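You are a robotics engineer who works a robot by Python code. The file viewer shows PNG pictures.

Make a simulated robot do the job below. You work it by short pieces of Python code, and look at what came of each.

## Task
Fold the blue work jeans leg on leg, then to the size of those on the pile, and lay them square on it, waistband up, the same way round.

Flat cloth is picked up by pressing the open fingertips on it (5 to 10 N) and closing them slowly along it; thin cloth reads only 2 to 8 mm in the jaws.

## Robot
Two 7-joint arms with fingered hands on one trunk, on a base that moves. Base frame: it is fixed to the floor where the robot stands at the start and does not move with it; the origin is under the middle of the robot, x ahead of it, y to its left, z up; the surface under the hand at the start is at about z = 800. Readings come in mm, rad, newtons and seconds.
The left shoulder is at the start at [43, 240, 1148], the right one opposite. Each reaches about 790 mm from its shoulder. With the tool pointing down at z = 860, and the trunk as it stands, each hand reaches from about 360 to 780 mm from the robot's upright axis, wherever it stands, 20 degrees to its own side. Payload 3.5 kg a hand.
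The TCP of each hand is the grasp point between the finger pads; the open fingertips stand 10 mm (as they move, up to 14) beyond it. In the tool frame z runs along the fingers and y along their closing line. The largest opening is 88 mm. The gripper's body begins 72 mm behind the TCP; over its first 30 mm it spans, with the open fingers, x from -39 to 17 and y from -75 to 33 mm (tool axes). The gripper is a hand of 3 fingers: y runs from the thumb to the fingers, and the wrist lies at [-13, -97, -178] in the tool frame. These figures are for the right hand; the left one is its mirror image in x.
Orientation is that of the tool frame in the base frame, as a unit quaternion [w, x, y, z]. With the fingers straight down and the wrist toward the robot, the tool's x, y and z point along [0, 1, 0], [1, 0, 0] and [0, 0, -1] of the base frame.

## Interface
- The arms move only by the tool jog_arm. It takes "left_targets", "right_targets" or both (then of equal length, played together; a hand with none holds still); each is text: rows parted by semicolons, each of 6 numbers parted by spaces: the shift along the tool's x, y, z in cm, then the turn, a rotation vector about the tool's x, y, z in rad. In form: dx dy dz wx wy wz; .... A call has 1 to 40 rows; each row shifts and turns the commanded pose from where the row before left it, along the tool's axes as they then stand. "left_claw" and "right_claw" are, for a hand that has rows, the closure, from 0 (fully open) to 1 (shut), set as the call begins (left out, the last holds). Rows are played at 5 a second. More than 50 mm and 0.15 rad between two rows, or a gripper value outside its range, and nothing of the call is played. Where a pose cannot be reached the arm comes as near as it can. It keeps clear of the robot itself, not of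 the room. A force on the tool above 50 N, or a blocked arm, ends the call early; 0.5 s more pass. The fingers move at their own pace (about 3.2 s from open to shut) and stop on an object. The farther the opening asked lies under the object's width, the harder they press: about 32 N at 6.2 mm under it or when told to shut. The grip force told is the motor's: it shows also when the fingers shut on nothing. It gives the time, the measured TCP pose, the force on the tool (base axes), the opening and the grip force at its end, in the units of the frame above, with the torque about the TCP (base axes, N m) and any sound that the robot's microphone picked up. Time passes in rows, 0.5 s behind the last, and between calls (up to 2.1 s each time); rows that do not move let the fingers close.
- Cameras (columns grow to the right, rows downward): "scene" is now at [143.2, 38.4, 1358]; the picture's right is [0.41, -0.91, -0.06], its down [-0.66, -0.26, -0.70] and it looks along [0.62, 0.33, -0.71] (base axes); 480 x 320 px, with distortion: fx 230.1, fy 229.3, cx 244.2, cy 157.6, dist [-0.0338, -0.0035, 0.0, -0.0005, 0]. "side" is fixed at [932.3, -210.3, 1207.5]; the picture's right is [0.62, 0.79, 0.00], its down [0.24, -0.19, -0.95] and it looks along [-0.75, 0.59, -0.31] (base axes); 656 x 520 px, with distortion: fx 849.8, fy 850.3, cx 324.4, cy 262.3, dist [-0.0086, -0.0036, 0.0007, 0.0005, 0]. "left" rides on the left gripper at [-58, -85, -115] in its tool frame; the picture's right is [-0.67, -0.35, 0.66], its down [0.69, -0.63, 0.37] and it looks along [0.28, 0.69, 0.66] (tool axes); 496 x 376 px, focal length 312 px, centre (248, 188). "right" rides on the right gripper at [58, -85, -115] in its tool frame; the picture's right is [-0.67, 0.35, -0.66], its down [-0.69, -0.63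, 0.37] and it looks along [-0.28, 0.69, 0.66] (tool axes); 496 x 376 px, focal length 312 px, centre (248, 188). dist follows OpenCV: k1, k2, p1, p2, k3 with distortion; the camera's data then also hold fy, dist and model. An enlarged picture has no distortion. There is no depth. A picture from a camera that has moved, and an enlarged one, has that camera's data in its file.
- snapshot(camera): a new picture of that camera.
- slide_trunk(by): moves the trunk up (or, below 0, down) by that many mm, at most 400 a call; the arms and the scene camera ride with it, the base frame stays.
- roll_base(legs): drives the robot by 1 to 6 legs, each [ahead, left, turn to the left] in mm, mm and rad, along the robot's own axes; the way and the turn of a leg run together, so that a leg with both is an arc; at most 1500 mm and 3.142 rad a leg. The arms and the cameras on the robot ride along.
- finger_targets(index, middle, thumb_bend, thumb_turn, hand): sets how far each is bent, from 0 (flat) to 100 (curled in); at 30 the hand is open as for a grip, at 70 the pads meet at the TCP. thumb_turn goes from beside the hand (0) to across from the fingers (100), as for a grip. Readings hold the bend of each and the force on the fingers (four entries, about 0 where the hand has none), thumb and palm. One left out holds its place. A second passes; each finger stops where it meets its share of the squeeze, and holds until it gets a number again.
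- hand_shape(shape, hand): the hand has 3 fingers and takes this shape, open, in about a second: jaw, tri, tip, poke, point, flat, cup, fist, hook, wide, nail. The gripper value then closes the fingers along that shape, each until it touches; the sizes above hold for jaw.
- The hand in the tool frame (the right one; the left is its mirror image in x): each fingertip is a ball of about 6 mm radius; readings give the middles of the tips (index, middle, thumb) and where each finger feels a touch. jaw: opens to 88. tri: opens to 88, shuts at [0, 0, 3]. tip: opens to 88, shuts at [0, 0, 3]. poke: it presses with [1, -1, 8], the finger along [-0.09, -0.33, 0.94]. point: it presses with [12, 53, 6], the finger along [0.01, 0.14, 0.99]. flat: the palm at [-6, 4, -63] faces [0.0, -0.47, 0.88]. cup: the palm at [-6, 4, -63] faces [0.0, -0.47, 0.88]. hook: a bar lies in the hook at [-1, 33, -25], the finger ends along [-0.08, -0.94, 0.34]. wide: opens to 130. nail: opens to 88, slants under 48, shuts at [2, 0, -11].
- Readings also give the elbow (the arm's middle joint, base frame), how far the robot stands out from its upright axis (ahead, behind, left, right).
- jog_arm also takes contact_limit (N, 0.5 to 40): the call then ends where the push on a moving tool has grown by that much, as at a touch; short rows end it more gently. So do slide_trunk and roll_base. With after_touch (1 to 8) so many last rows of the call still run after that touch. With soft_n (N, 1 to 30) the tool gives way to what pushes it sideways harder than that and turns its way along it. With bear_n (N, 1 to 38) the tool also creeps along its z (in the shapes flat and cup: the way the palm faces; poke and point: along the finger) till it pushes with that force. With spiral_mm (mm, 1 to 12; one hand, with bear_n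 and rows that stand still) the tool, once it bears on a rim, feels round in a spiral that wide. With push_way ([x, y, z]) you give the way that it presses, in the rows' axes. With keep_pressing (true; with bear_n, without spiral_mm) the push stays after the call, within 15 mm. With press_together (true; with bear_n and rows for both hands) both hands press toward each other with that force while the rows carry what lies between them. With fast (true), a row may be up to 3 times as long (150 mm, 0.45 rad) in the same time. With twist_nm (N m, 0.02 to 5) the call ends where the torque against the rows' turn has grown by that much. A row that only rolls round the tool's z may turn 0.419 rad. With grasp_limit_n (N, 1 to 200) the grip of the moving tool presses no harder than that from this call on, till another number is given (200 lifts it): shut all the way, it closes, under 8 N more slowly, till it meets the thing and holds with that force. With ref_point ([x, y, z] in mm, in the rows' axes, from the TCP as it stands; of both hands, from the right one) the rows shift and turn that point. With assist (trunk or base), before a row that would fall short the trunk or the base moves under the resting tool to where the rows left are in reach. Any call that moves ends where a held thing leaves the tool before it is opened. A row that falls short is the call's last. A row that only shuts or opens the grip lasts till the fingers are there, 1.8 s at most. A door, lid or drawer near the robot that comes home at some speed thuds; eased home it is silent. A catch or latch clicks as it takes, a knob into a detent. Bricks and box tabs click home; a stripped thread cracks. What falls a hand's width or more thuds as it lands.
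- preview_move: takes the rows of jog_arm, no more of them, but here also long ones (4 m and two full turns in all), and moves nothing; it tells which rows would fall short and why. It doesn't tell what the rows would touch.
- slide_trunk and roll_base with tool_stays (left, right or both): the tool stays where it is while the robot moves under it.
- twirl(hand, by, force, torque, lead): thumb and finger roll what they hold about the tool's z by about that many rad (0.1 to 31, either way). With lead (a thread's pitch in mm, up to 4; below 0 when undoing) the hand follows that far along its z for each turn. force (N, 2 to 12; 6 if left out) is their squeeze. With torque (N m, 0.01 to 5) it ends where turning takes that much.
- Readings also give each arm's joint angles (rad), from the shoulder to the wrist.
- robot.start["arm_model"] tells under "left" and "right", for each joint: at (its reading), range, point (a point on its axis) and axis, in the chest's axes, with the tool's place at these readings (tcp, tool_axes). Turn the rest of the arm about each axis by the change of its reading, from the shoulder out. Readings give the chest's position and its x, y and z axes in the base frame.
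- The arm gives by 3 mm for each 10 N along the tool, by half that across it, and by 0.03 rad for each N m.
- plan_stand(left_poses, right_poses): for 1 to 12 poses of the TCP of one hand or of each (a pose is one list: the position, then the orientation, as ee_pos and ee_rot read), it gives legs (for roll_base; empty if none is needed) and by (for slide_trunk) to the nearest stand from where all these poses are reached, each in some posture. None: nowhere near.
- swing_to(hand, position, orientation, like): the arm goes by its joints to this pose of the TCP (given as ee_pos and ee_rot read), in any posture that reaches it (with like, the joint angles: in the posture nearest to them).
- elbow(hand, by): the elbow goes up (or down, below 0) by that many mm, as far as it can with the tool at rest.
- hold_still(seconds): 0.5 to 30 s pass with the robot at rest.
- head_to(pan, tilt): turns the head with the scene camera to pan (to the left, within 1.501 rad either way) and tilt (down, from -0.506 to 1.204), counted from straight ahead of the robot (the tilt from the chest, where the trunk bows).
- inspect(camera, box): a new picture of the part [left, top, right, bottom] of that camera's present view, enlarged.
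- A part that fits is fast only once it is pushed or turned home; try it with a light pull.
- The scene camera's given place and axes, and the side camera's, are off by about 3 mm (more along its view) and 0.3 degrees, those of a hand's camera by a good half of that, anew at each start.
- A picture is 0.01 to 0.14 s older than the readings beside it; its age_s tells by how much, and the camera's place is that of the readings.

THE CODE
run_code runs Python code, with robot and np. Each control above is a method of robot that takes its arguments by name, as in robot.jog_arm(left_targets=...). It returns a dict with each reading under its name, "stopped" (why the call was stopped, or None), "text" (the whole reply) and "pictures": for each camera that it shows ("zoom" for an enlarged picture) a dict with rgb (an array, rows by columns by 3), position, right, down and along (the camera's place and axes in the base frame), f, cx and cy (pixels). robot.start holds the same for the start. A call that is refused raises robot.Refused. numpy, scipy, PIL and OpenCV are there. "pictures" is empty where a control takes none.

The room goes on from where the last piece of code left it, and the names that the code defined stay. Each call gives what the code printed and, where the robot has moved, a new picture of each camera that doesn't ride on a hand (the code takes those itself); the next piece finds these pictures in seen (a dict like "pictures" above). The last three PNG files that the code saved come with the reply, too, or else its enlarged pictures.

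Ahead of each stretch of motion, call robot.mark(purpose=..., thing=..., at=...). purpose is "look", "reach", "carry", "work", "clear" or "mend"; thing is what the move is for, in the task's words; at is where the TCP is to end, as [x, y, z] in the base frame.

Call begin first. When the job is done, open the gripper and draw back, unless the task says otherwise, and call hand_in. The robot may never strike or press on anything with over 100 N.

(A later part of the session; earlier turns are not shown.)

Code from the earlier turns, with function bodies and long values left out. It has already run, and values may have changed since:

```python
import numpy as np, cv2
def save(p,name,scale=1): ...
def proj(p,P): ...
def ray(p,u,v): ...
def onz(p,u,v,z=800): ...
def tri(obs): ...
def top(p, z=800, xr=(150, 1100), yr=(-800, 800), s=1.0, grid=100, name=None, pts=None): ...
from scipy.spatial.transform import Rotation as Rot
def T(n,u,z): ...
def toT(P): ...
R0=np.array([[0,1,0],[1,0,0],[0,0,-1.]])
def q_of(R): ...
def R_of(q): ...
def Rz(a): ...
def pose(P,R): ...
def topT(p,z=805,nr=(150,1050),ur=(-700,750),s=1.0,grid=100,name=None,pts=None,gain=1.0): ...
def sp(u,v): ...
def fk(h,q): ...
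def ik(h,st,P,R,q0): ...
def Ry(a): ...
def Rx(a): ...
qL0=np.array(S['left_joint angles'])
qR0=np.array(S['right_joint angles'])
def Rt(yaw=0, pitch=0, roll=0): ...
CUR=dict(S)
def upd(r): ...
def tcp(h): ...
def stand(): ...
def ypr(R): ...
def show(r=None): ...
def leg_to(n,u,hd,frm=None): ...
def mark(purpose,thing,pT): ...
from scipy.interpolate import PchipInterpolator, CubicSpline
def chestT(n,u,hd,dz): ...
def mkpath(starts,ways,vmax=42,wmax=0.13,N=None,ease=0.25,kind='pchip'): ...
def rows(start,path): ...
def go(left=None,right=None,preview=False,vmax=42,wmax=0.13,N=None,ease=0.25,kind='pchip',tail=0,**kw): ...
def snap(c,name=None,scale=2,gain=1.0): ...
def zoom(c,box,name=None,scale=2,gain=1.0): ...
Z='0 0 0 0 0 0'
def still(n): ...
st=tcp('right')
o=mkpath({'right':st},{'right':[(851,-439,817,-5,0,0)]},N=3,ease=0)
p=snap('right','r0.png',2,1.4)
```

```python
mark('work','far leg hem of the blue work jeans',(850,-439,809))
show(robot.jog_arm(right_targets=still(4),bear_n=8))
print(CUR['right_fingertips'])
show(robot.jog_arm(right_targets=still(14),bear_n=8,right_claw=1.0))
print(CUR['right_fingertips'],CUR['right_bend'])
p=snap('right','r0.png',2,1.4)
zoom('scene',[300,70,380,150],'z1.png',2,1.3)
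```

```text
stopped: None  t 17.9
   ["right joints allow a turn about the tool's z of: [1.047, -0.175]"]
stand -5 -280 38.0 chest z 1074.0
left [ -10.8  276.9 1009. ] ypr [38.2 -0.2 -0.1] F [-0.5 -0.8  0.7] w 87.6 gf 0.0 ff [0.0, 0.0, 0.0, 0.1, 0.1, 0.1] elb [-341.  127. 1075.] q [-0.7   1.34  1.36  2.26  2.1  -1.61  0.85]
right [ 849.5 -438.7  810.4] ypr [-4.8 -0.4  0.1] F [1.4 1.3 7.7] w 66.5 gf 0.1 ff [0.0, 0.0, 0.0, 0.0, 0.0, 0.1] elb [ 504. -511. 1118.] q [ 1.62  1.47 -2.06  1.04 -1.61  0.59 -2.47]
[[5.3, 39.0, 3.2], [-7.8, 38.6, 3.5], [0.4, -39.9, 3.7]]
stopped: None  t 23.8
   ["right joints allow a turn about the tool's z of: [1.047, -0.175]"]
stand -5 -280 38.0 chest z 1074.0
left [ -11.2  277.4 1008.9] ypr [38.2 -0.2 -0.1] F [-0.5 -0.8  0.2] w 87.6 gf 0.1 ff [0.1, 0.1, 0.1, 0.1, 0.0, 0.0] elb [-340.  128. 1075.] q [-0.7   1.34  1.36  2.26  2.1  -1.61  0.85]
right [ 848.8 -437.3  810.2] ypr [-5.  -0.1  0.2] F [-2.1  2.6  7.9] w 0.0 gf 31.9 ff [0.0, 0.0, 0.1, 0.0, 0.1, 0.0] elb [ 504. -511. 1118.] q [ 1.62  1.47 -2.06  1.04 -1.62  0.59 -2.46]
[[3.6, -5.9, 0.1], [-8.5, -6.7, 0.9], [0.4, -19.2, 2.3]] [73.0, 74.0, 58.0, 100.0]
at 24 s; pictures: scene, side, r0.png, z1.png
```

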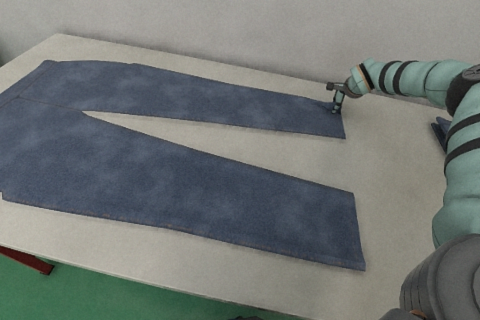

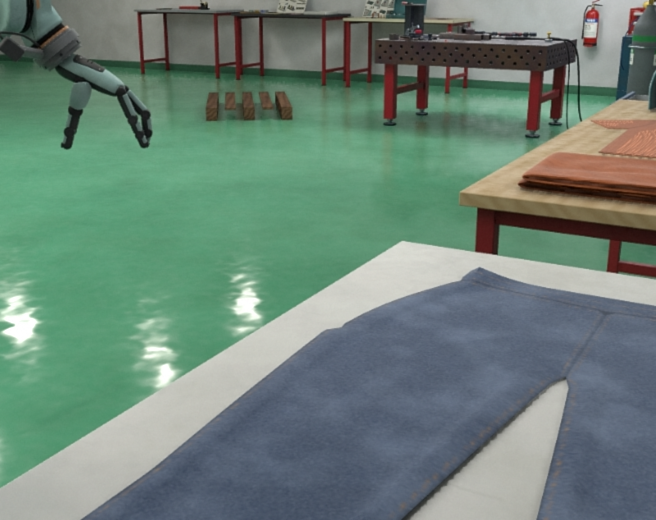

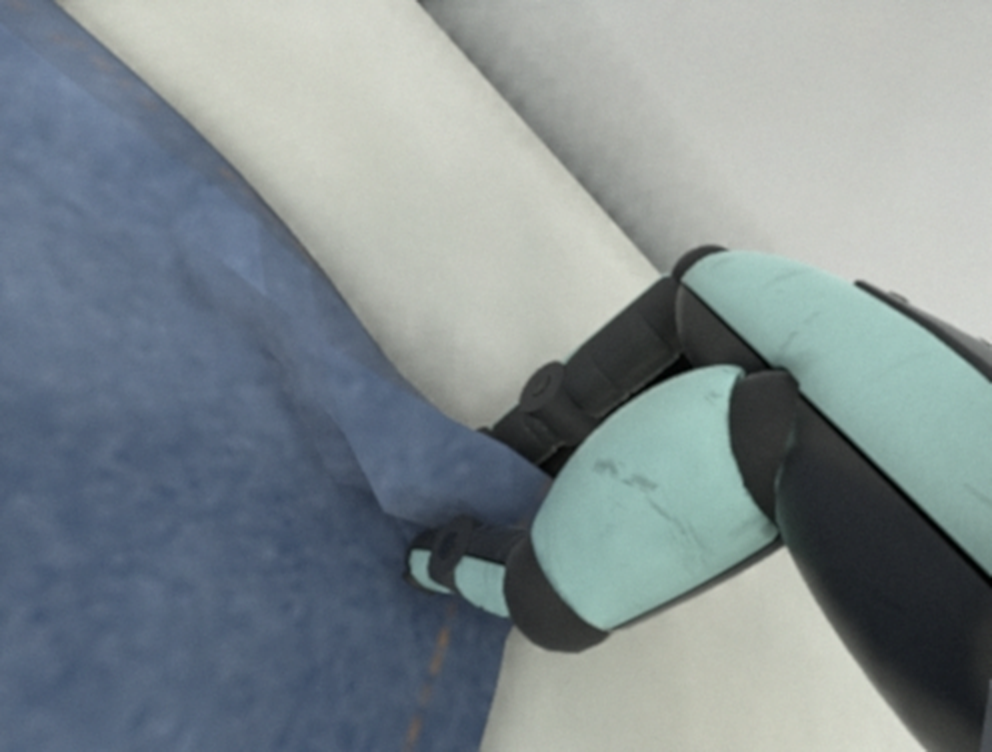

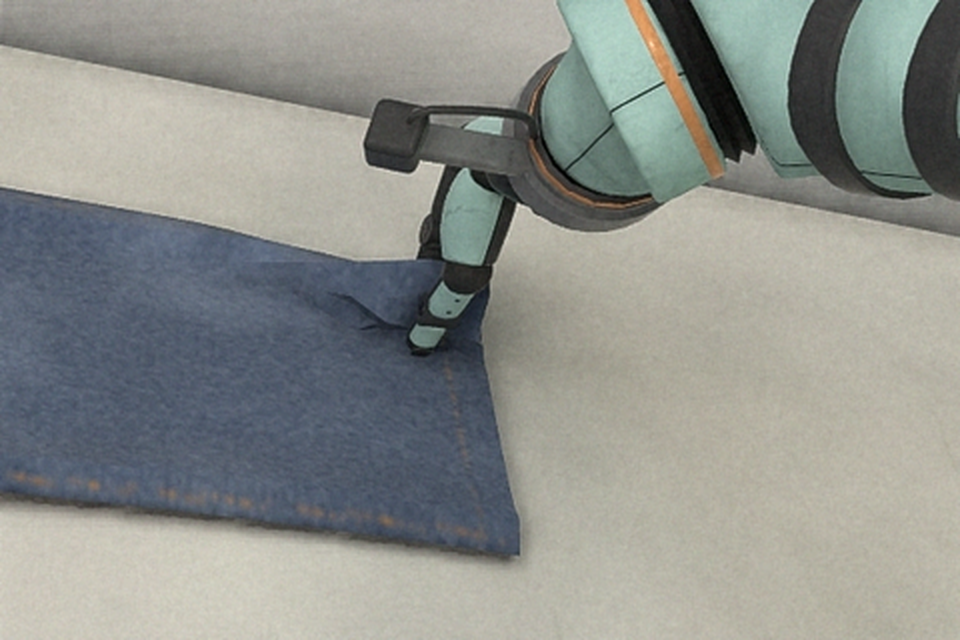

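```python
qR=np.array(CUR['right_joint angles']); qLm=qR*np.array([1,1,1,1,-1,-1,-1])
print(qL0,qR0)
for dz in(-70,-130):
  for hd,u,n in((-5,150,10),(-10,120,5),(-10,180,5),(-15,100,0),(-15,160,0),(-20,100,0),(-20,160,0)):
    st=(n,u,np.radians(hd),dz)
    q,e,el=ik('left',st,[795,525,808],Rt(15),np.array([1.0,.9,0,.6,.9,-1.1,.5]))
    s='%d %d %d L %.0f el%.2f |'%(dz,hd,u,e,q[3])
    for nn in(760,700,640):
        q2,e2,el2=ik('right',st,[nn,-415,900],Rt(-12,45),qR)
        s+=' %d: %.0f el%.2f q5 %.2f q7 %.2f|'%(nn,e2,q2[3],q2[4],q2[6])
    print(s)
```

```text
[-0.445  1.375  1.061  2.218  2.053 -1.733  0.927] [ 2.264  0.754 -1.471  2.051 -2.18   1.745 -1.874]
-70 -5 150 L 0 el0.33 | 760: 0 el0.68 q5 -1.11 q7 -2.93| 700: 0 el1.14 q5 -0.60 q7 -2.95| 640: 0 el1.42 q5 -2.81 q7 -2.55|
-70 -10 120 L 0 el0.42 | 760: 0 el0.61 q5 -0.87 q7 -2.95| 700: 1 el1.12 q5 -0.44 q7 -2.95| 640: 0 el1.43 q5 -2.81 q7 -2.94|
-70 -10 180 L 0 el0.69 | 760: 16 el0.20 q5 -2.23 q7 -1.98| 700: 0 el0.86 q5 -1.04 q7 -2.95| 640: 0 el1.23 q5 -0.71 q7 -2.95|
-70 -15 100 L 0 el0.45 | 760: 1 el0.20 q5 -1.77 q7 -2.34| 700: 0 el1.03 q5 -2.81 q7 -2.95| 640: 6 el1.35 q5 -2.81 q7 -2.95|
-70 -15 160 L 0 el0.75 | 760: 26 el0.20 q5 -2.15 q7 -2.15| 700: 0 el0.76 q5 -0.95 q7 -2.95| 640: 0 el1.18 q5 -0.58 q7 -2.95|
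-70 -20 100 L 0 el0.64 | 760: 19 el0.20 q5 -1.83 q7 -2.55| 700: 0 el0.86 q5 -2.81 q7 -2.76| 640: 5 el1.25 q5 -2.81 q7 -2.95|
-70 -20 160 L 0 el0.88 | 760: 43 el0.20 q5 -2.03 q7 -2.32| 700: 0 el0.49 q5 -1.56 q7 -2.61| 640: 0 el1.06 q5 -2.76 q7 -2.48|
-130 -5 150 L 0 el0.83 | 760: 0 el1.01 q5 -2.67 q7 -2.28| 700: 0 el1.34 q5 -2.81 q7 -2.25| 640: 0 el1.59 q5 -2.81 q7 -2.34|
-130 -10 120 L 0 el0.84 | 760: 0 el0.98 q5 -2.81 q7 -2.24| 700: 0 el1.34 q5 -2.81 q7 -2.66| 640: 0 el1.61 q5 -2.81 q7 -2.95|
-130 -10 180 L 0 el0.99 | 760: 0 el0.65 q5 -1.64 q7 -2.52| 700: 0 el1.12 q5 -2.62 q7 -2.33| 640: 0 el1.42 q5 -2.80 q7 -2.18|
-130 -15 100 L 0 el0.83 | 760: 0 el0.86 q5 -2.81 q7 -2.34| 700: 4 el1.26 q5 -2.81 q7 -2.95| 640: 8 el1.54 q5 -2.81 q7 -2.95|
-130 -15 160 L 0 el1.02 | 760: 0 el0.48 q5 -1.73 q7 -2.28| 700: 0 el1.07 q5 -2.72 q7 -2.28| 640: 0 el1.39 q5 -2.81 q7 -2.31|
-130 -20 100 L 0 el0.90 | 760: 0 el0.64 q5 -2.69 q7 -2.29| 700: 3 el1.14 q5 -2.81 q7 -2.95| 640: 8 el1.45 q5 -2.81 q7 -2.95|
-130 -20 160 L 0 el1.09 | 760: 11 el0.20 q5 -2.60 q7 -1.59| 700: 0 el0.93 q5 -2.62 q7 -2.37| 640: 0 el1.30 q5 -2.81 q7 -2.30|
at 24 s; pictures: none, as the robot has not moved
```

```python
for pit in(20,30):
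    q2,e2,el2=ik('right',(10,140,np.radians(-5),-135),[735,-420,895],Rt(-12,pit),qR); print(pit,round(e2),np.round(q2,2),np.round(el2))
mark('work','far leg of the blue work jeans',(735,-420,895))
go(right=[(840,-436,840,-5,0),(795,-430,878,-8,12),(735,-420,895,-12,28)],vmax=22,wmax=0.07)
print(CUR['right_fingertips'])
p=snap('right','r0.png',2,1.4)
zoom('scene',[200,40,400,173],'z1.png',2,1.3)
```

```text
20 6 [ 1.86  1.33 -1.75  0.97 -1.57  0.47 -2.95] [ 302. -337. 1064.]
30 0 [ 1.85  1.38 -1.81  1.08 -1.91  0.21 -2.46] [ 287. -348. 1063.]
rows 13
stopped: None  t 26.8
   ['right hand out of reach, approached as far as the arm can: row 10 (row 10: joint 5 at its end (1 is at the shoulder); short by 12.0 mm and 0.052 rad)', "right joints allow a turn about the tool's z of: [0.175, -0.698]"]
stand -5 -280 38.0 chest z 1073.7
left [  -9.8  276.5 1009.4] ypr [38.2 -0.2 -0.1] F [-0.7 -0.2  0. ] w 87.6 gf 0.1 ff [0.0, 0.0, 0.0, 0.0, 0.0, 0.0] elb [-340.  128. 1075.] q [-0.7   1.34  1.36  2.26  2.1  -1.61  0.85]
right [ 768.1 -426.9  884.3] ypr [-9.8 19.5 -0.1] F [-0.2  2.3 -1.7] w 0.0 gf 32.2 ff [0.0, 0.0, 0.0, 0.0, 0.0, 0.0] elb [ 439. -604. 1148.] q [ 1.24  1.86 -1.41  1.86 -2.86  1.1  -1.67]
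[[3.9, -5.5, 1.7], [-9.0, -6.4, 1.7], [0.1, -17.4, 1.1]]
at 27 s; pictures: scene, side, r0.png, z1.png
```

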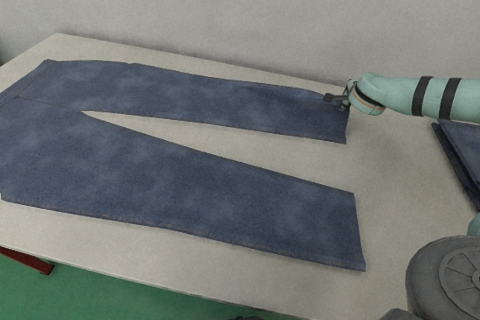

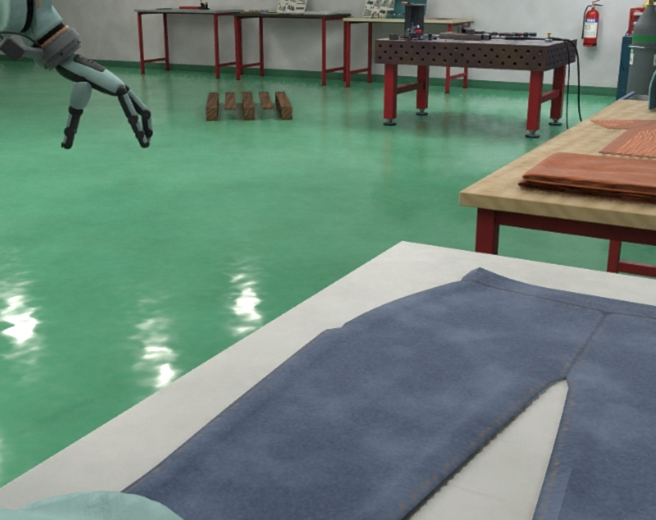

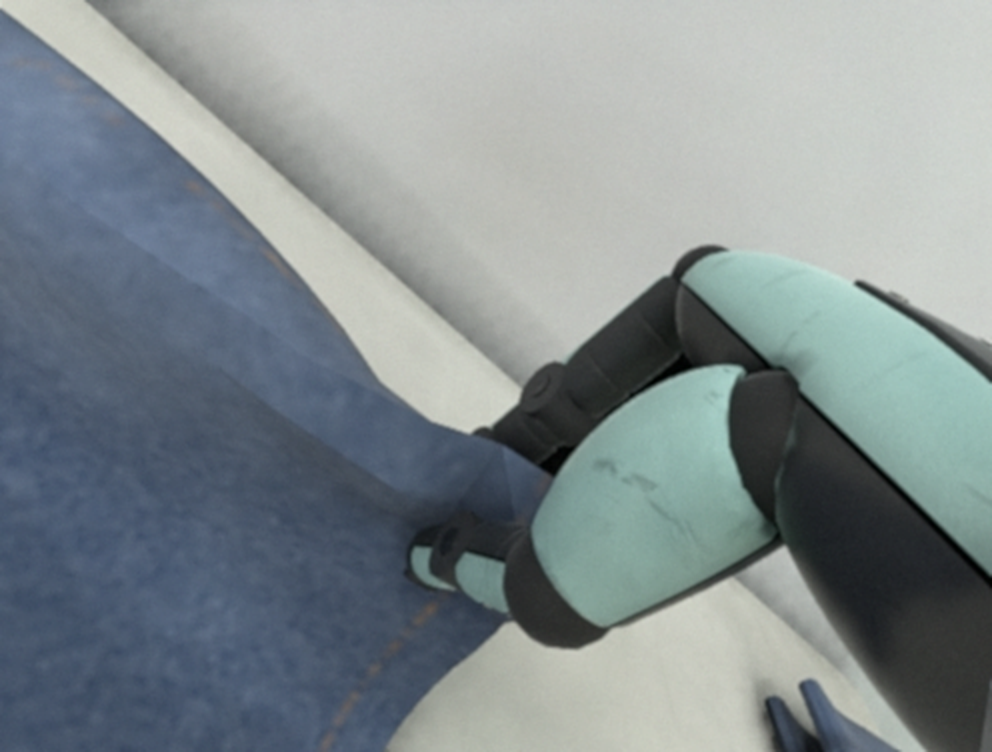

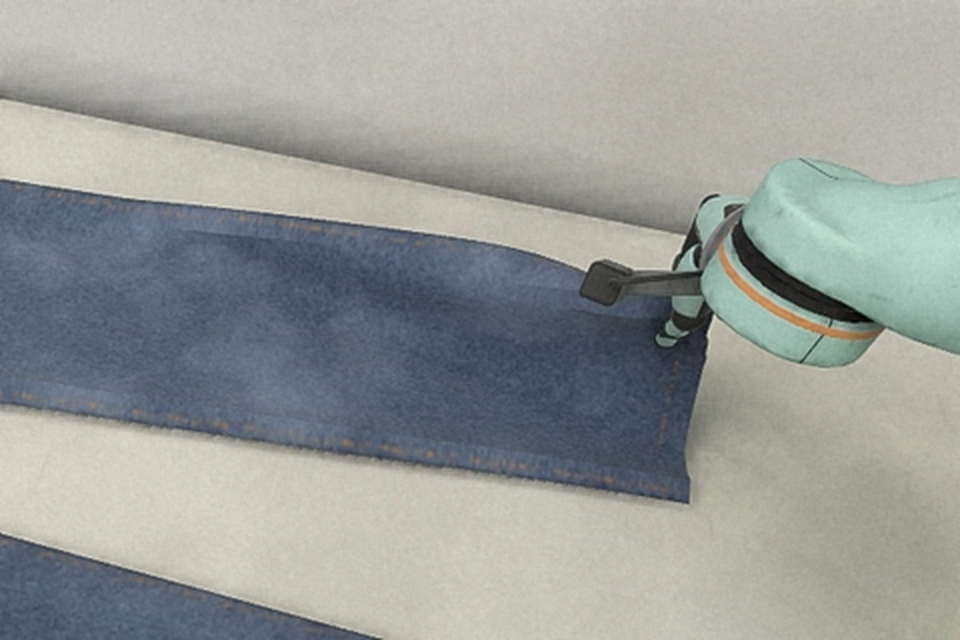

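```python
def arc(n,u,hd,K=12):
    n0,u0,h0=stand(); lg=leg_to(n,u,hd); out=[]
    for k in range(1,K+1):
        f=k/K; th=lg[2]*f
        V=np.eye(2) if abs(th)<1e-6 else np.array([[np.sin(th),-(1-np.cos(th))],[1-np.cos(th),np.sin(th)]])/th
        d=Rz(h0)[:2,:2]@V@(np.array(lg[:2])*f); out.append((n0+d[0],u0+d[1],h0+th))
    return out
def as_now(pR,st):
    # pose that, from the present stand, is the same relative pose as pR from stand st
    n0,u0,h0=stand(); p,R=pR; Q=Rz(h0-st[2])
    return Q@(np.array(p)-[st[0],st[1],0])+[n0,u0,0],Q@R
def pv(**paths):
    a={h+'_targets':rows(tcp(h),paths[h]) for h in paths}
    t=robot.preview_move(**a)['text']; print('\n'.join(l for l in t.split('\n') if 'fingertips' not in l))
def lin(h,ways,N,start=None): return mkpath({h:start or tcp(h)},{h:ways},N=N,ease=0)[h]
SB=(6,140,np.radians(-10))
print([np.round(a,2) for a in arc(*SB,4)])
for w in[(690,-408,920,-15,12),(665,-402,930,-15,12),(665,-402,930,-22,15),(665,-402,930,-15,5)]:
    a=lin('right',[w],6); b=[as_now(a[-1],s) for s in arc(*SB,20)]
    print(w); pv(right=a+b)
```

```text
[array([ -35.66, -176.48,    0.45]), array([-44.14, -68.83,   0.24]), array([-3.005e+01,  3.822e+01,  3.000e-02]), array([  6.  , 140.  ,  -0.17])]
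(690, -408, 920, -15, 12)
right hand would fall short: row 26 (row 26: joint 7 at its end (1 is at the shoulder); short by 4.0 mm and 0.017 rad; another posture of the arm reaches the last pose; with assist the robot looks for a place from which the rows are in reach)
(665, -402, 930, -15, 12)
every row is in reach
(665, -402, 930, -22, 15)
every row is in reach
(665, -402, 930, -15, 5)
right hand would fall short: row 26 (row 26: joint 7 at its end (1 is at the shoulder); short by 13.0 mm and 0.035 rad; another posture of the arm reaches the last pose; with assist the robot looks for a place from which the rows are in reach)
at 27 s; pictures: scene, side
```

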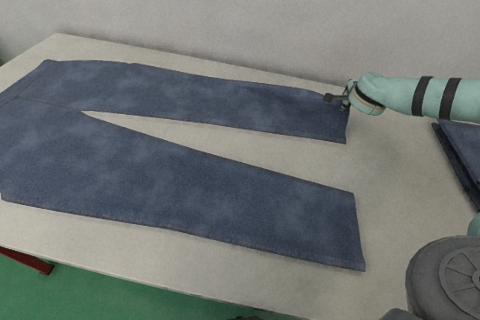

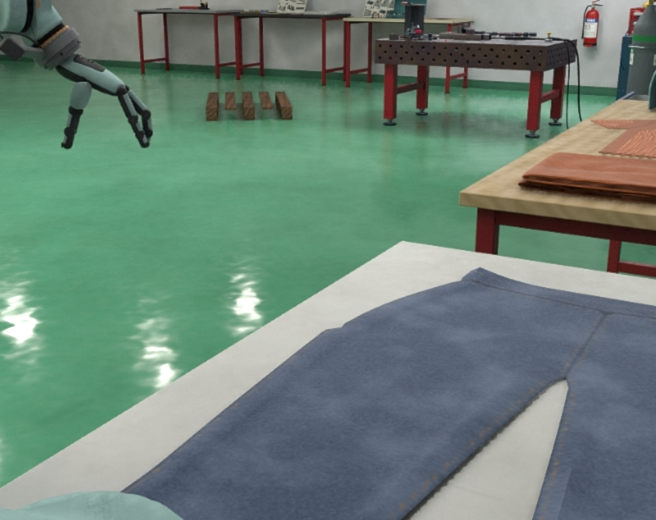

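```python
SB=(6,150,np.radians(-10))
a=lin('right',[(665,-402,930,-18,15)],4); b=[as_now(a[-1],s) for s in arc(*SB,14)]
for yw,pit in((-10,30),(-10,45),(-20,45),(-25,60),(0,45)):
    c=lin('right',[(590,-430,1020,-15,25),(510,-437,950,yw,pit*0.8),(385,-437,825,yw,pit)],14,start=a[-1])
    print('R',yw,pit); pv(right=a+b+[as_now(x,SB) for x in c])
def from_now(pR,st):
    n0,u0,h0=stand(); p,R=pR; Q=Rz(st[2]-h0); return Q@(np.array(p)-[n0,u0,0])+[st[0],st[1],0],Q@R
l0=from_now(tcp('left'),SB); print(np.round(l0[0]),ypr(l0[1]))
for yw,pit in((10,30),(10,45),(20,45),(0,45)):
    c=lin('left',[(770,530,880,10,0),(785,530,808,10,0)],12,start=l0)
    d=lin('left',[(760,530,870,10,5),(600,530,980,10,25),(420,530,825,yw,pit)],16,start=c[-1])
    print('L',yw,pit); pv(left=[as_now(x,SB) for x in c+d])
```

```text
R -10 30
every row is in reach
R -10 45
every row is in reach
R -20 45
every row is in reach
R -25 60
right hand would fall short: row 25, 26, 27, 28, 29 (row 25: joint 5 at its end (1 is at the shoulder); short by 22.0 mm and 0.105 rad; another posture of the arm reaches the last pose; with assist the robot looks for a place from which the rows are in reach)
R 0 45
right hand would fall short: row 26 (row 26: joint 7 at its end (1 is at the shoulder); short by 20.0 mm and 0.052 rad; another posture of the arm reaches the last pose; with assist the robot looks for a place from which the rows are in reach)
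[ 416.  526. 1009.] [-9.9 -0.2 -0.1]
L 10 30
every row is in reach
L 10 45
every row is in reach
L 20 45
every row is in reach
L 0 45
every row is in reach
at 27 s; pictures: scene, side
```

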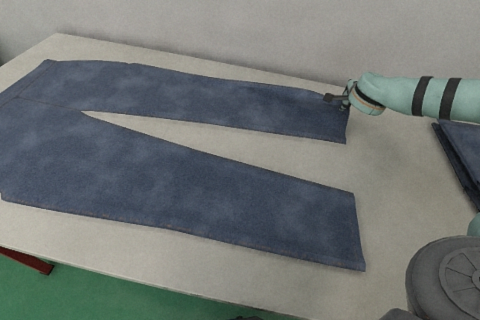

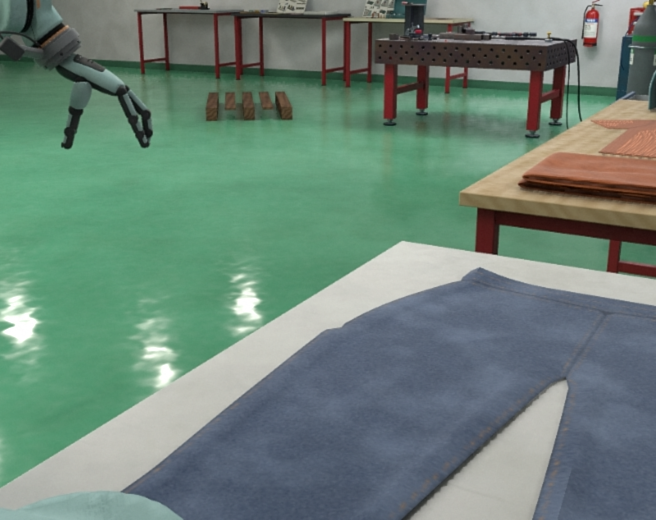

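```python
mark('work','far leg of the blue work jeans',(665,-405,930))
go(right=[(715,-418,912,-13,16),(665,-405,930,-18,15)],vmax=25,wmax=0.07)
save(snap('scene'),'s1.png',2.5)
```

```text
rows 6
stopped: None  t 28.5
   ["right joints allow a turn about the tool's z of: [0.175, -1.047]"]
stand -5 -280 38.0 chest z 1073.7
left [  -9.8  276.8 1009.2] ypr [38.2 -0.2 -0.1] F [-0.7 -0.2 -0.4] w 87.6 gf 0.1 ff [0.0, 0.0, 0.0, 0.1, 0.0, 0.0] elb [-340.  128. 1075.] q [-0.7   1.34  1.36  2.26  2.1  -1.61  0.85]
right [ 663.9 -405.9  930.1] ypr [-17.6  15.1  -0.4] F [ 1.7  0.9 -1.1] w 0.0 gf 32.3 ff [0.0, 0.0, 0.0, 0.0, 0.0, 0.1] elb [ 410. -621. 1174.] q [ 1.31  2.   -1.28  2.26 -2.82  1.6  -1.78]
at 29 s; pictures: scene, side, s1.png
```

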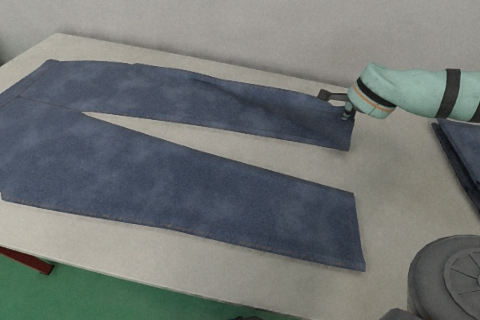

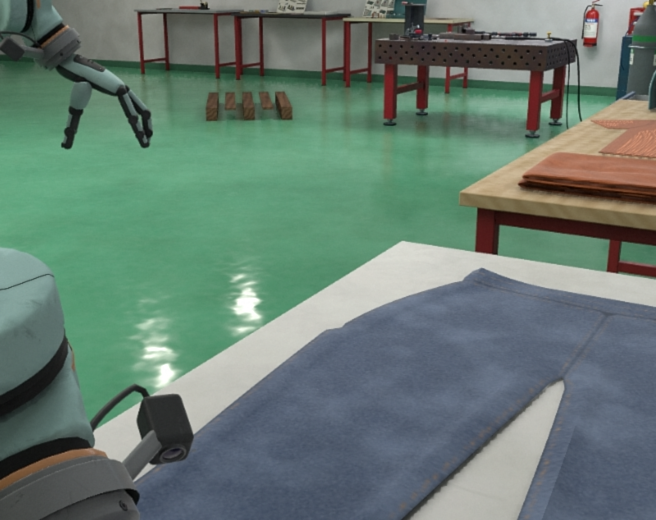

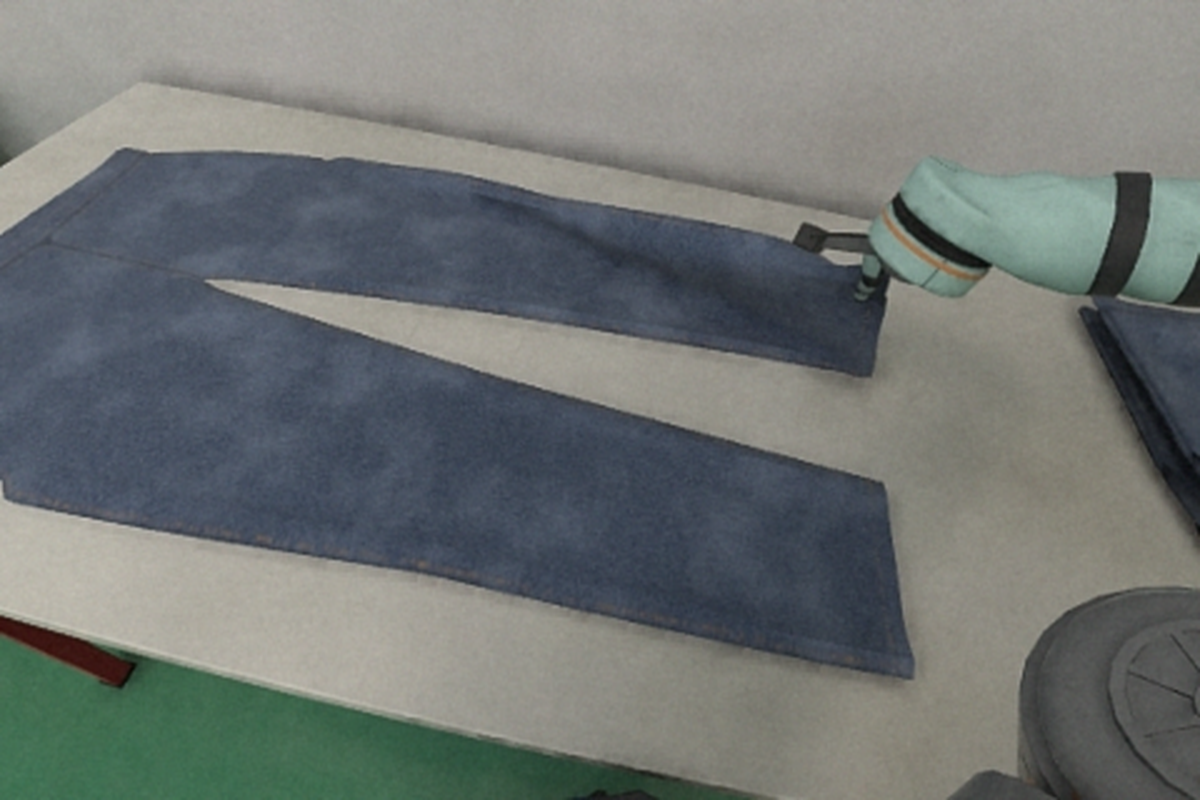

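```python
mark('reach','far waist corner of the blue work jeans',(785,530,810))
show(robot.roll_base(legs=[leg_to(*SB)],tool_stays='right'))
show(robot.head_to(pan=0.15,tilt=0.72))
p=snap('scene','s1.png',2.5); topT(p,z=808,name='t0.png',gain=1.3)
```

```text
stopped: None  t 38.5
stand 9 157 -10.6 chest z 1074.0
left [ 422.9  529.5 1009.2] ypr [-10.6  -0.2   0. ] F [-0.9 -0.1  0.9] w 87.6 gf 0.1 ff [0.1, 0.1, 0.1, 0.0, 0.0, 0.0] elb [  92.  678. 1075.] q [-0.7   1.34  1.36  2.27  2.1  -1.61  0.85]
right [ 658.3 -406.5  930. ] ypr [-18.7  15.   -0.5] F [ 1.   1.1 -2.5] w 0.0 gf 31.9 ff [0.0, 0.0, 0.1, 0.0, 0.1, 0.0] elb [ 233. -346. 1091.] q [ 1.49  1.23 -1.22  1.09 -2.13  0.8  -2.8 ]
stopped: None  t 40.1
stand 9 157 -10.6 chest z 1074.0
left [ 423.1  529.3 1009.1] ypr [-10.6  -0.2   0. ] F [-0.8 -0.2  0.9] w 87.6 gf 0.1 ff [0.0, 0.1, 0.0, 0.0, 0.1, 0.0] elb [  92.  678. 1075.] q [-0.7   1.34  1.36  2.27  2.1  -1.61  0.85]
right [ 658.5 -406.6  929.7] ypr [-18.7  15.   -0.5] F [ 0.8  1.2 -2.5] w 0.0 gf 31.8 ff [0.0, 0.0, 0.1, 0.0, 0.0, 0.1] elb [ 233. -346. 1091.] q [ 1.49  1.23 -1.22  1.09 -2.13  0.8  -2.8 ]
at 40 s; pictures: scene, side, s1.png, t0.png
```

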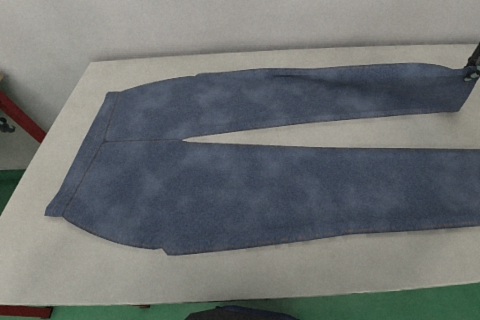

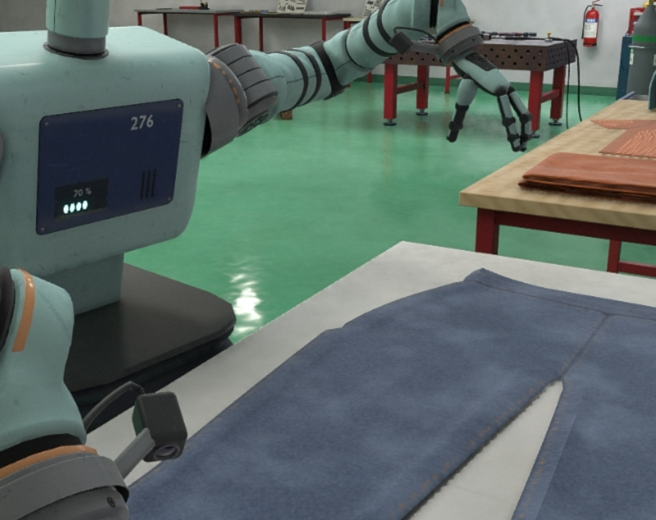

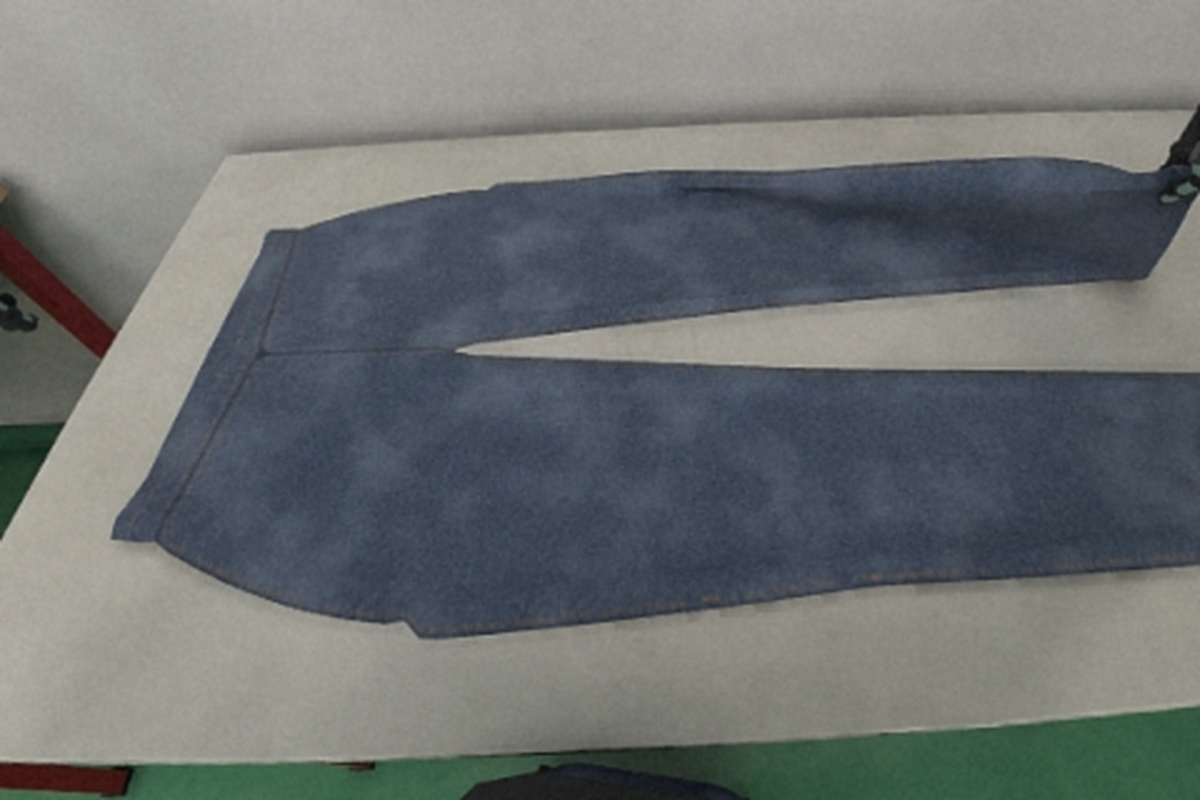

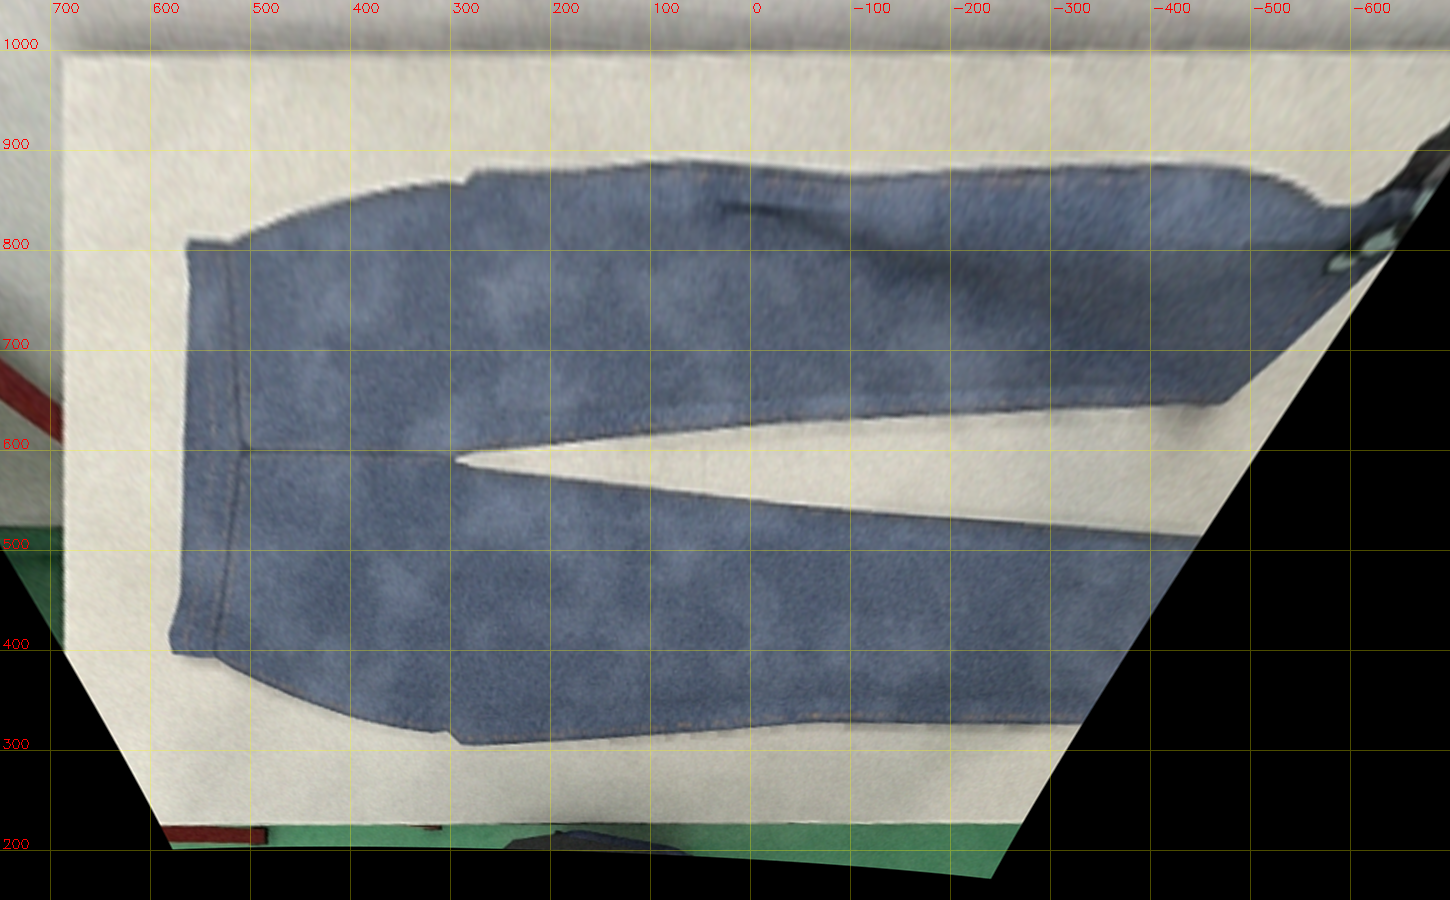

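```python
w=[(640,505,935,5,0),(785,479,868,17,0),(802,476,838,18,0)]
go(left=w+[(802,476,806,18,0)],preview=True)
```

```text
rows 14
every row is in reach
left fingertips at the last pose, as now bent (base frame): [[595.0, 777.0, 806.0], [586.0, 788.0, 805.0], [516.0, 716.0, 807.0]]
at 40 s; pictures: scene, side
```

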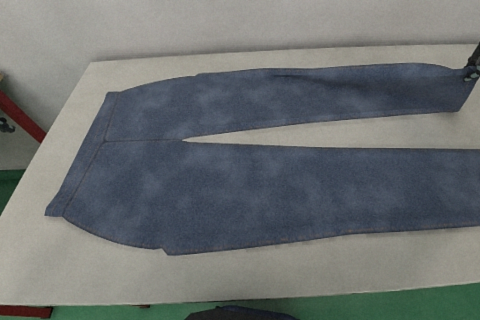

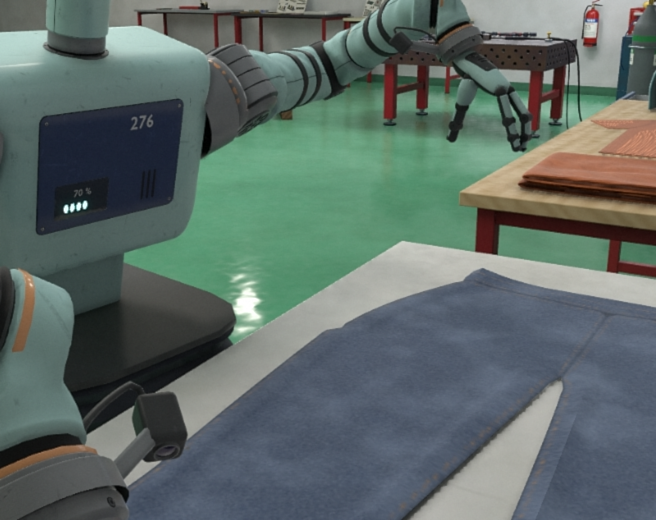

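```python
mark('reach','far waist corner of the blue work jeans',(802,476,838))
go(left=w,left_claw=0.25)
p=snap('left','l0.png',2,1.4)
def tips(h):
    p,R=tcp(h); return [p+R@np.array(t) for t in CUR[h+'_fingertips']]
print(np.round(tips('left')))
topT(p,z=808,nr=(650,950),ur=(300,650),s=3,grid=50,name='t1.png',gain=1.4,pts=tips('left'))
```

```text
rows 13
stopped: None  t 44.0
   ["left joints allow a turn about the tool's z of: [0.698, -0.524]"]
stand 9 157 -10.6 chest z 1074.5
left [802.2 475.3 837.9] ypr [18.  -0.2  0.1] F [-0.3  0.3 -0.3] w 65.3 gf 0.1 ff [0.1, 0.1, 0.1, 0.0, 0.0, 0.0] elb [416. 486. 997.] q [ 1.21  0.87 -0.44  0.8   1.03 -1.35  0.92]
right [ 658.7 -407.2  929.5] ypr [-18.7  15.   -0.5] F [ 0.5  1.2 -0.1] w 0.0 gf 31.5 ff [0.0, 0.0, 0.0, 0.0, 0.0, 0.1] elb [ 231. -348. 1092.] q [ 1.49  1.23 -1.22  1.1  -2.14  0.8  -2.79]
[[841. 483. 835.]
 [837. 495. 834.]
 [765. 463. 836.]]
at 44 s; pictures: scene, side, l0.png, t1.png
```

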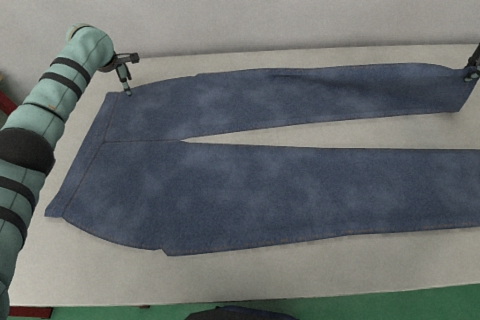

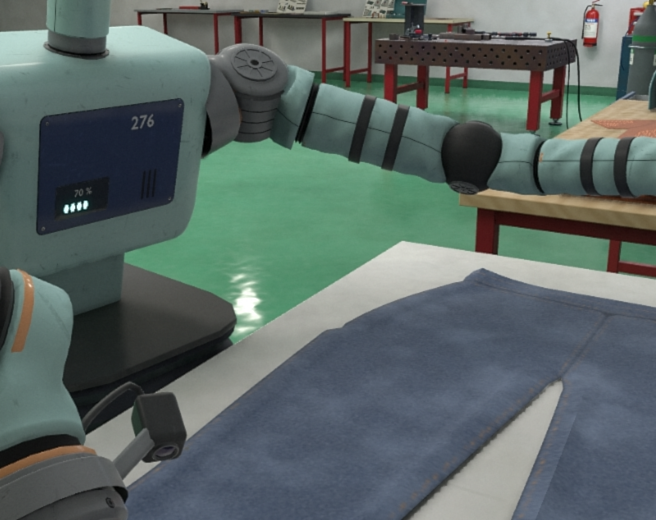

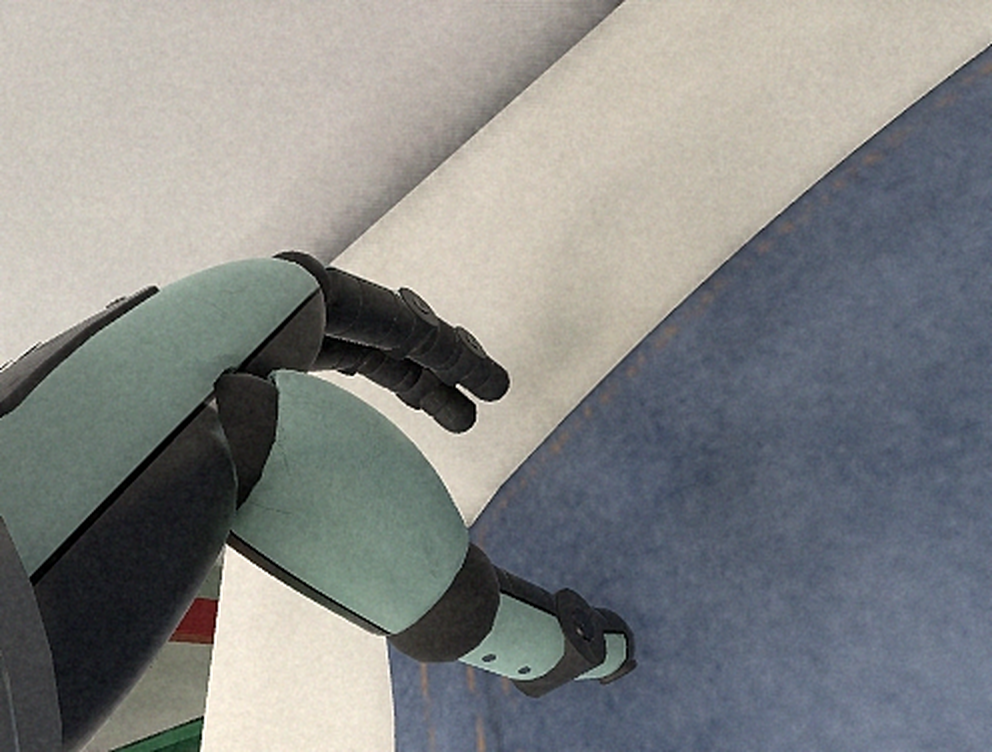

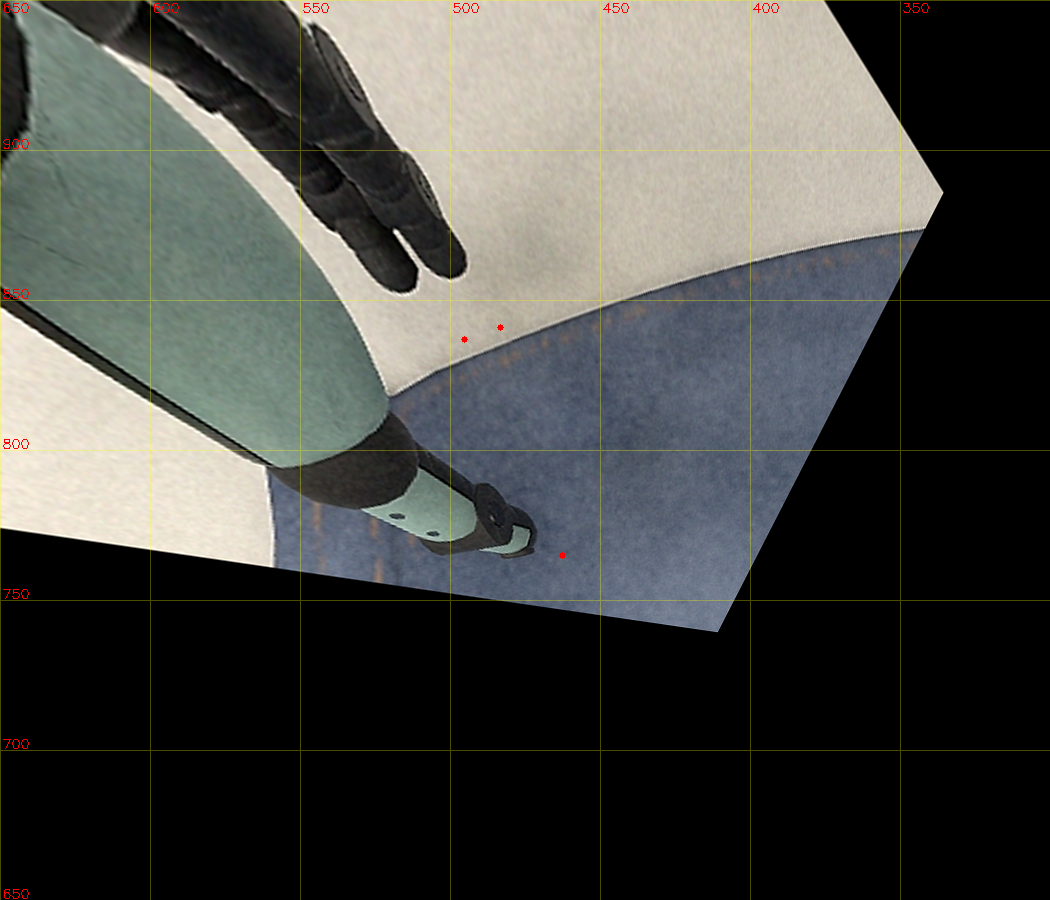

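```python
mark('reach','far waist corner of the blue work jeans',(809,478,810))
st=tcp('left'); o=lin('left',[(808,478,826,18,0),(809,478,814,18,0)],3)
show(robot.jog_arm(left_targets=rows(st,o)+'; '+still(7),bear_n=8))
mark('work','far waist corner of the blue work jeans',(809,478,810))
show(robot.jog_arm(left_targets=still(10),bear_n=8,left_claw=1.0))
print(CUR['left_fingertips'],CUR['left_bend'])
p=snap('left','l0.png',2,1.4)
```

```text
stopped: None  t 46.3
   ["left joints allow a turn about the tool's z of: [0.524, -0.524]"]
stand 9 157 -10.6 chest z 1074.5
left [809.2 478.6 811. ] ypr [17.9 -0.3  0. ] F [0.8 1.  7.2] w 68.0 gf 0.0 ff [0.0, 0.0, 0.0, 0.0, 0.1, 0.0] elb [422. 470. 994.] q [ 1.24  0.82 -0.45  0.66  0.99 -1.22  0.83]
right [ 658.3 -407.4  929.6] ypr [-18.7  15.   -0.3] F [-0.   1.5 -0.3] w 0.0 gf 31.9 ff [0.0, 0.0, 0.1, 0.0, 0.0, 0.1] elb [ 232. -347. 1092.] q [ 1.49  1.23 -1.22  1.1  -2.13  0.8  -2.79]
stopped: None  t 51.4
   ["left joints allow a turn about the tool's z of: [0.349, -0.524]"]
stand 9 157 -10.6 chest z 1074.6
left [809.  476.9 810.4] ypr [17.9 -0.  -0.3] F [-1.8 -1.5  6.7] w 0.0 gf 32.1 ff [0.0, 0.2, 0.1, 0.1, 0.0, 0.0] elb [423. 469. 993.] q [ 1.23  0.81 -0.45  0.66  0.99 -1.22  0.83]
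right [ 657.9 -408.1  929.4] ypr [-18.7  15.   -0.3] F [ 0.3  1.2 -0.7] w 0.0 gf 32.1 ff [0.0, 0.0, 0.0, 0.1, 0.1, 0.0] elb [ 232. -347. 1091.] q [ 1.49  1.23 -1.22  1.09 -2.13  0.8  -2.8 ]
[[-4.1, -8.2, -0.4], [8.7, -6.6, -0.1], [-0.5, -19.3, 2.2]] [74.0, 74.0, 57.0, 100.0]
at 52 s; pictures: scene, side, l0.png
```

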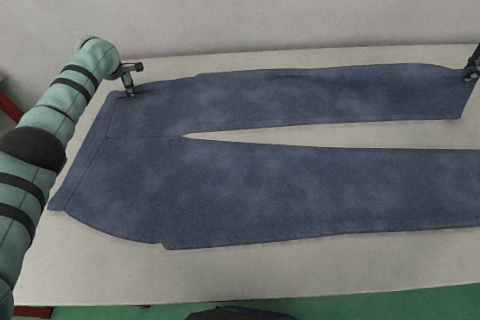

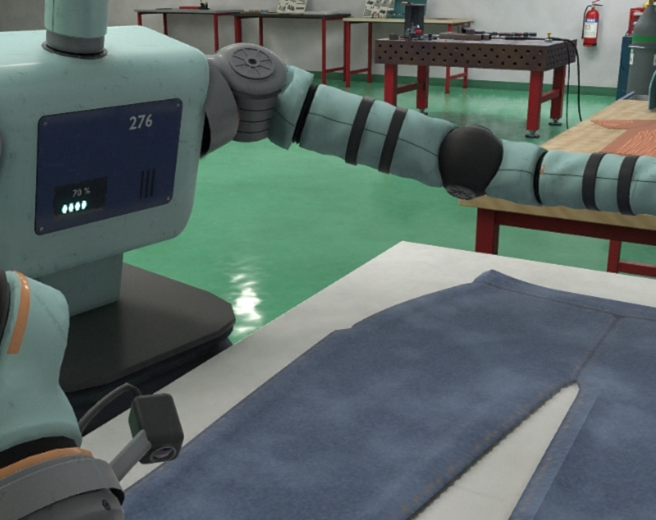

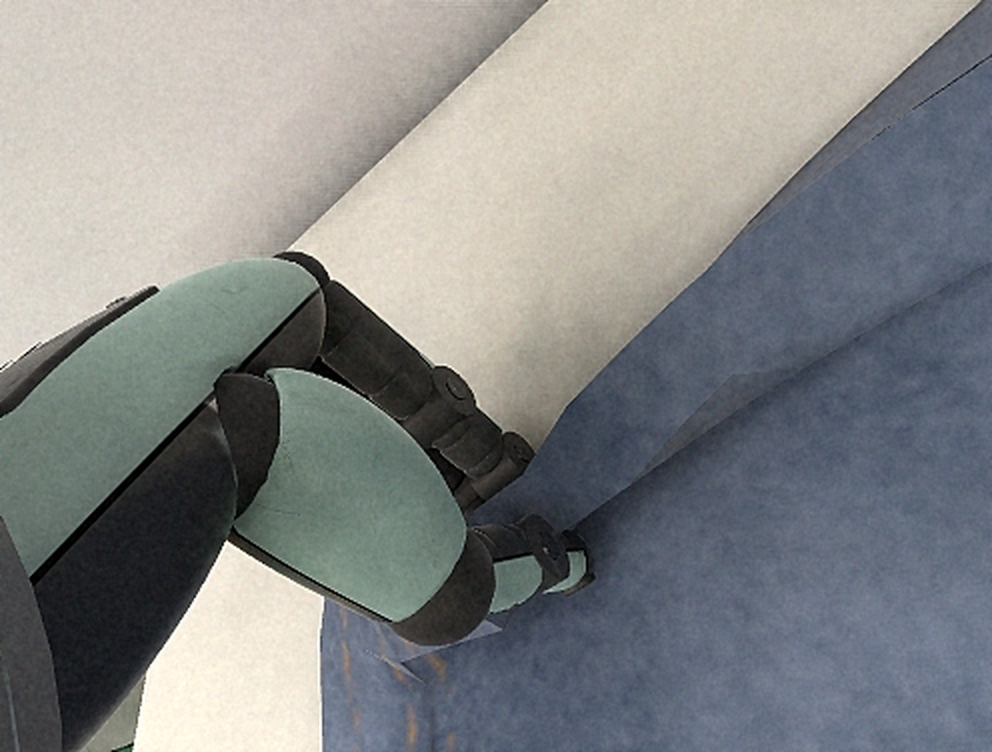

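```python
topT(seen['scene'],z=804,name='t0.png',gain=1.3,nr=(200,950),ur=(-450,700),s=1.3,grid=50,pts=tips('left')+tips('right'))
print(np.round(tips('left')),np.round(tips('right')))
p=snap('right','r0.png',2,1.4)
```

```text
[[802. 470. 811.]
 [800. 483. 810.]
 [791. 470. 808.]] [[ 655. -402.  927.]
 [ 650. -416.  928.]
 [ 642. -403.  924.]]
at 52 s; pictures: t0.png, r0.png
```

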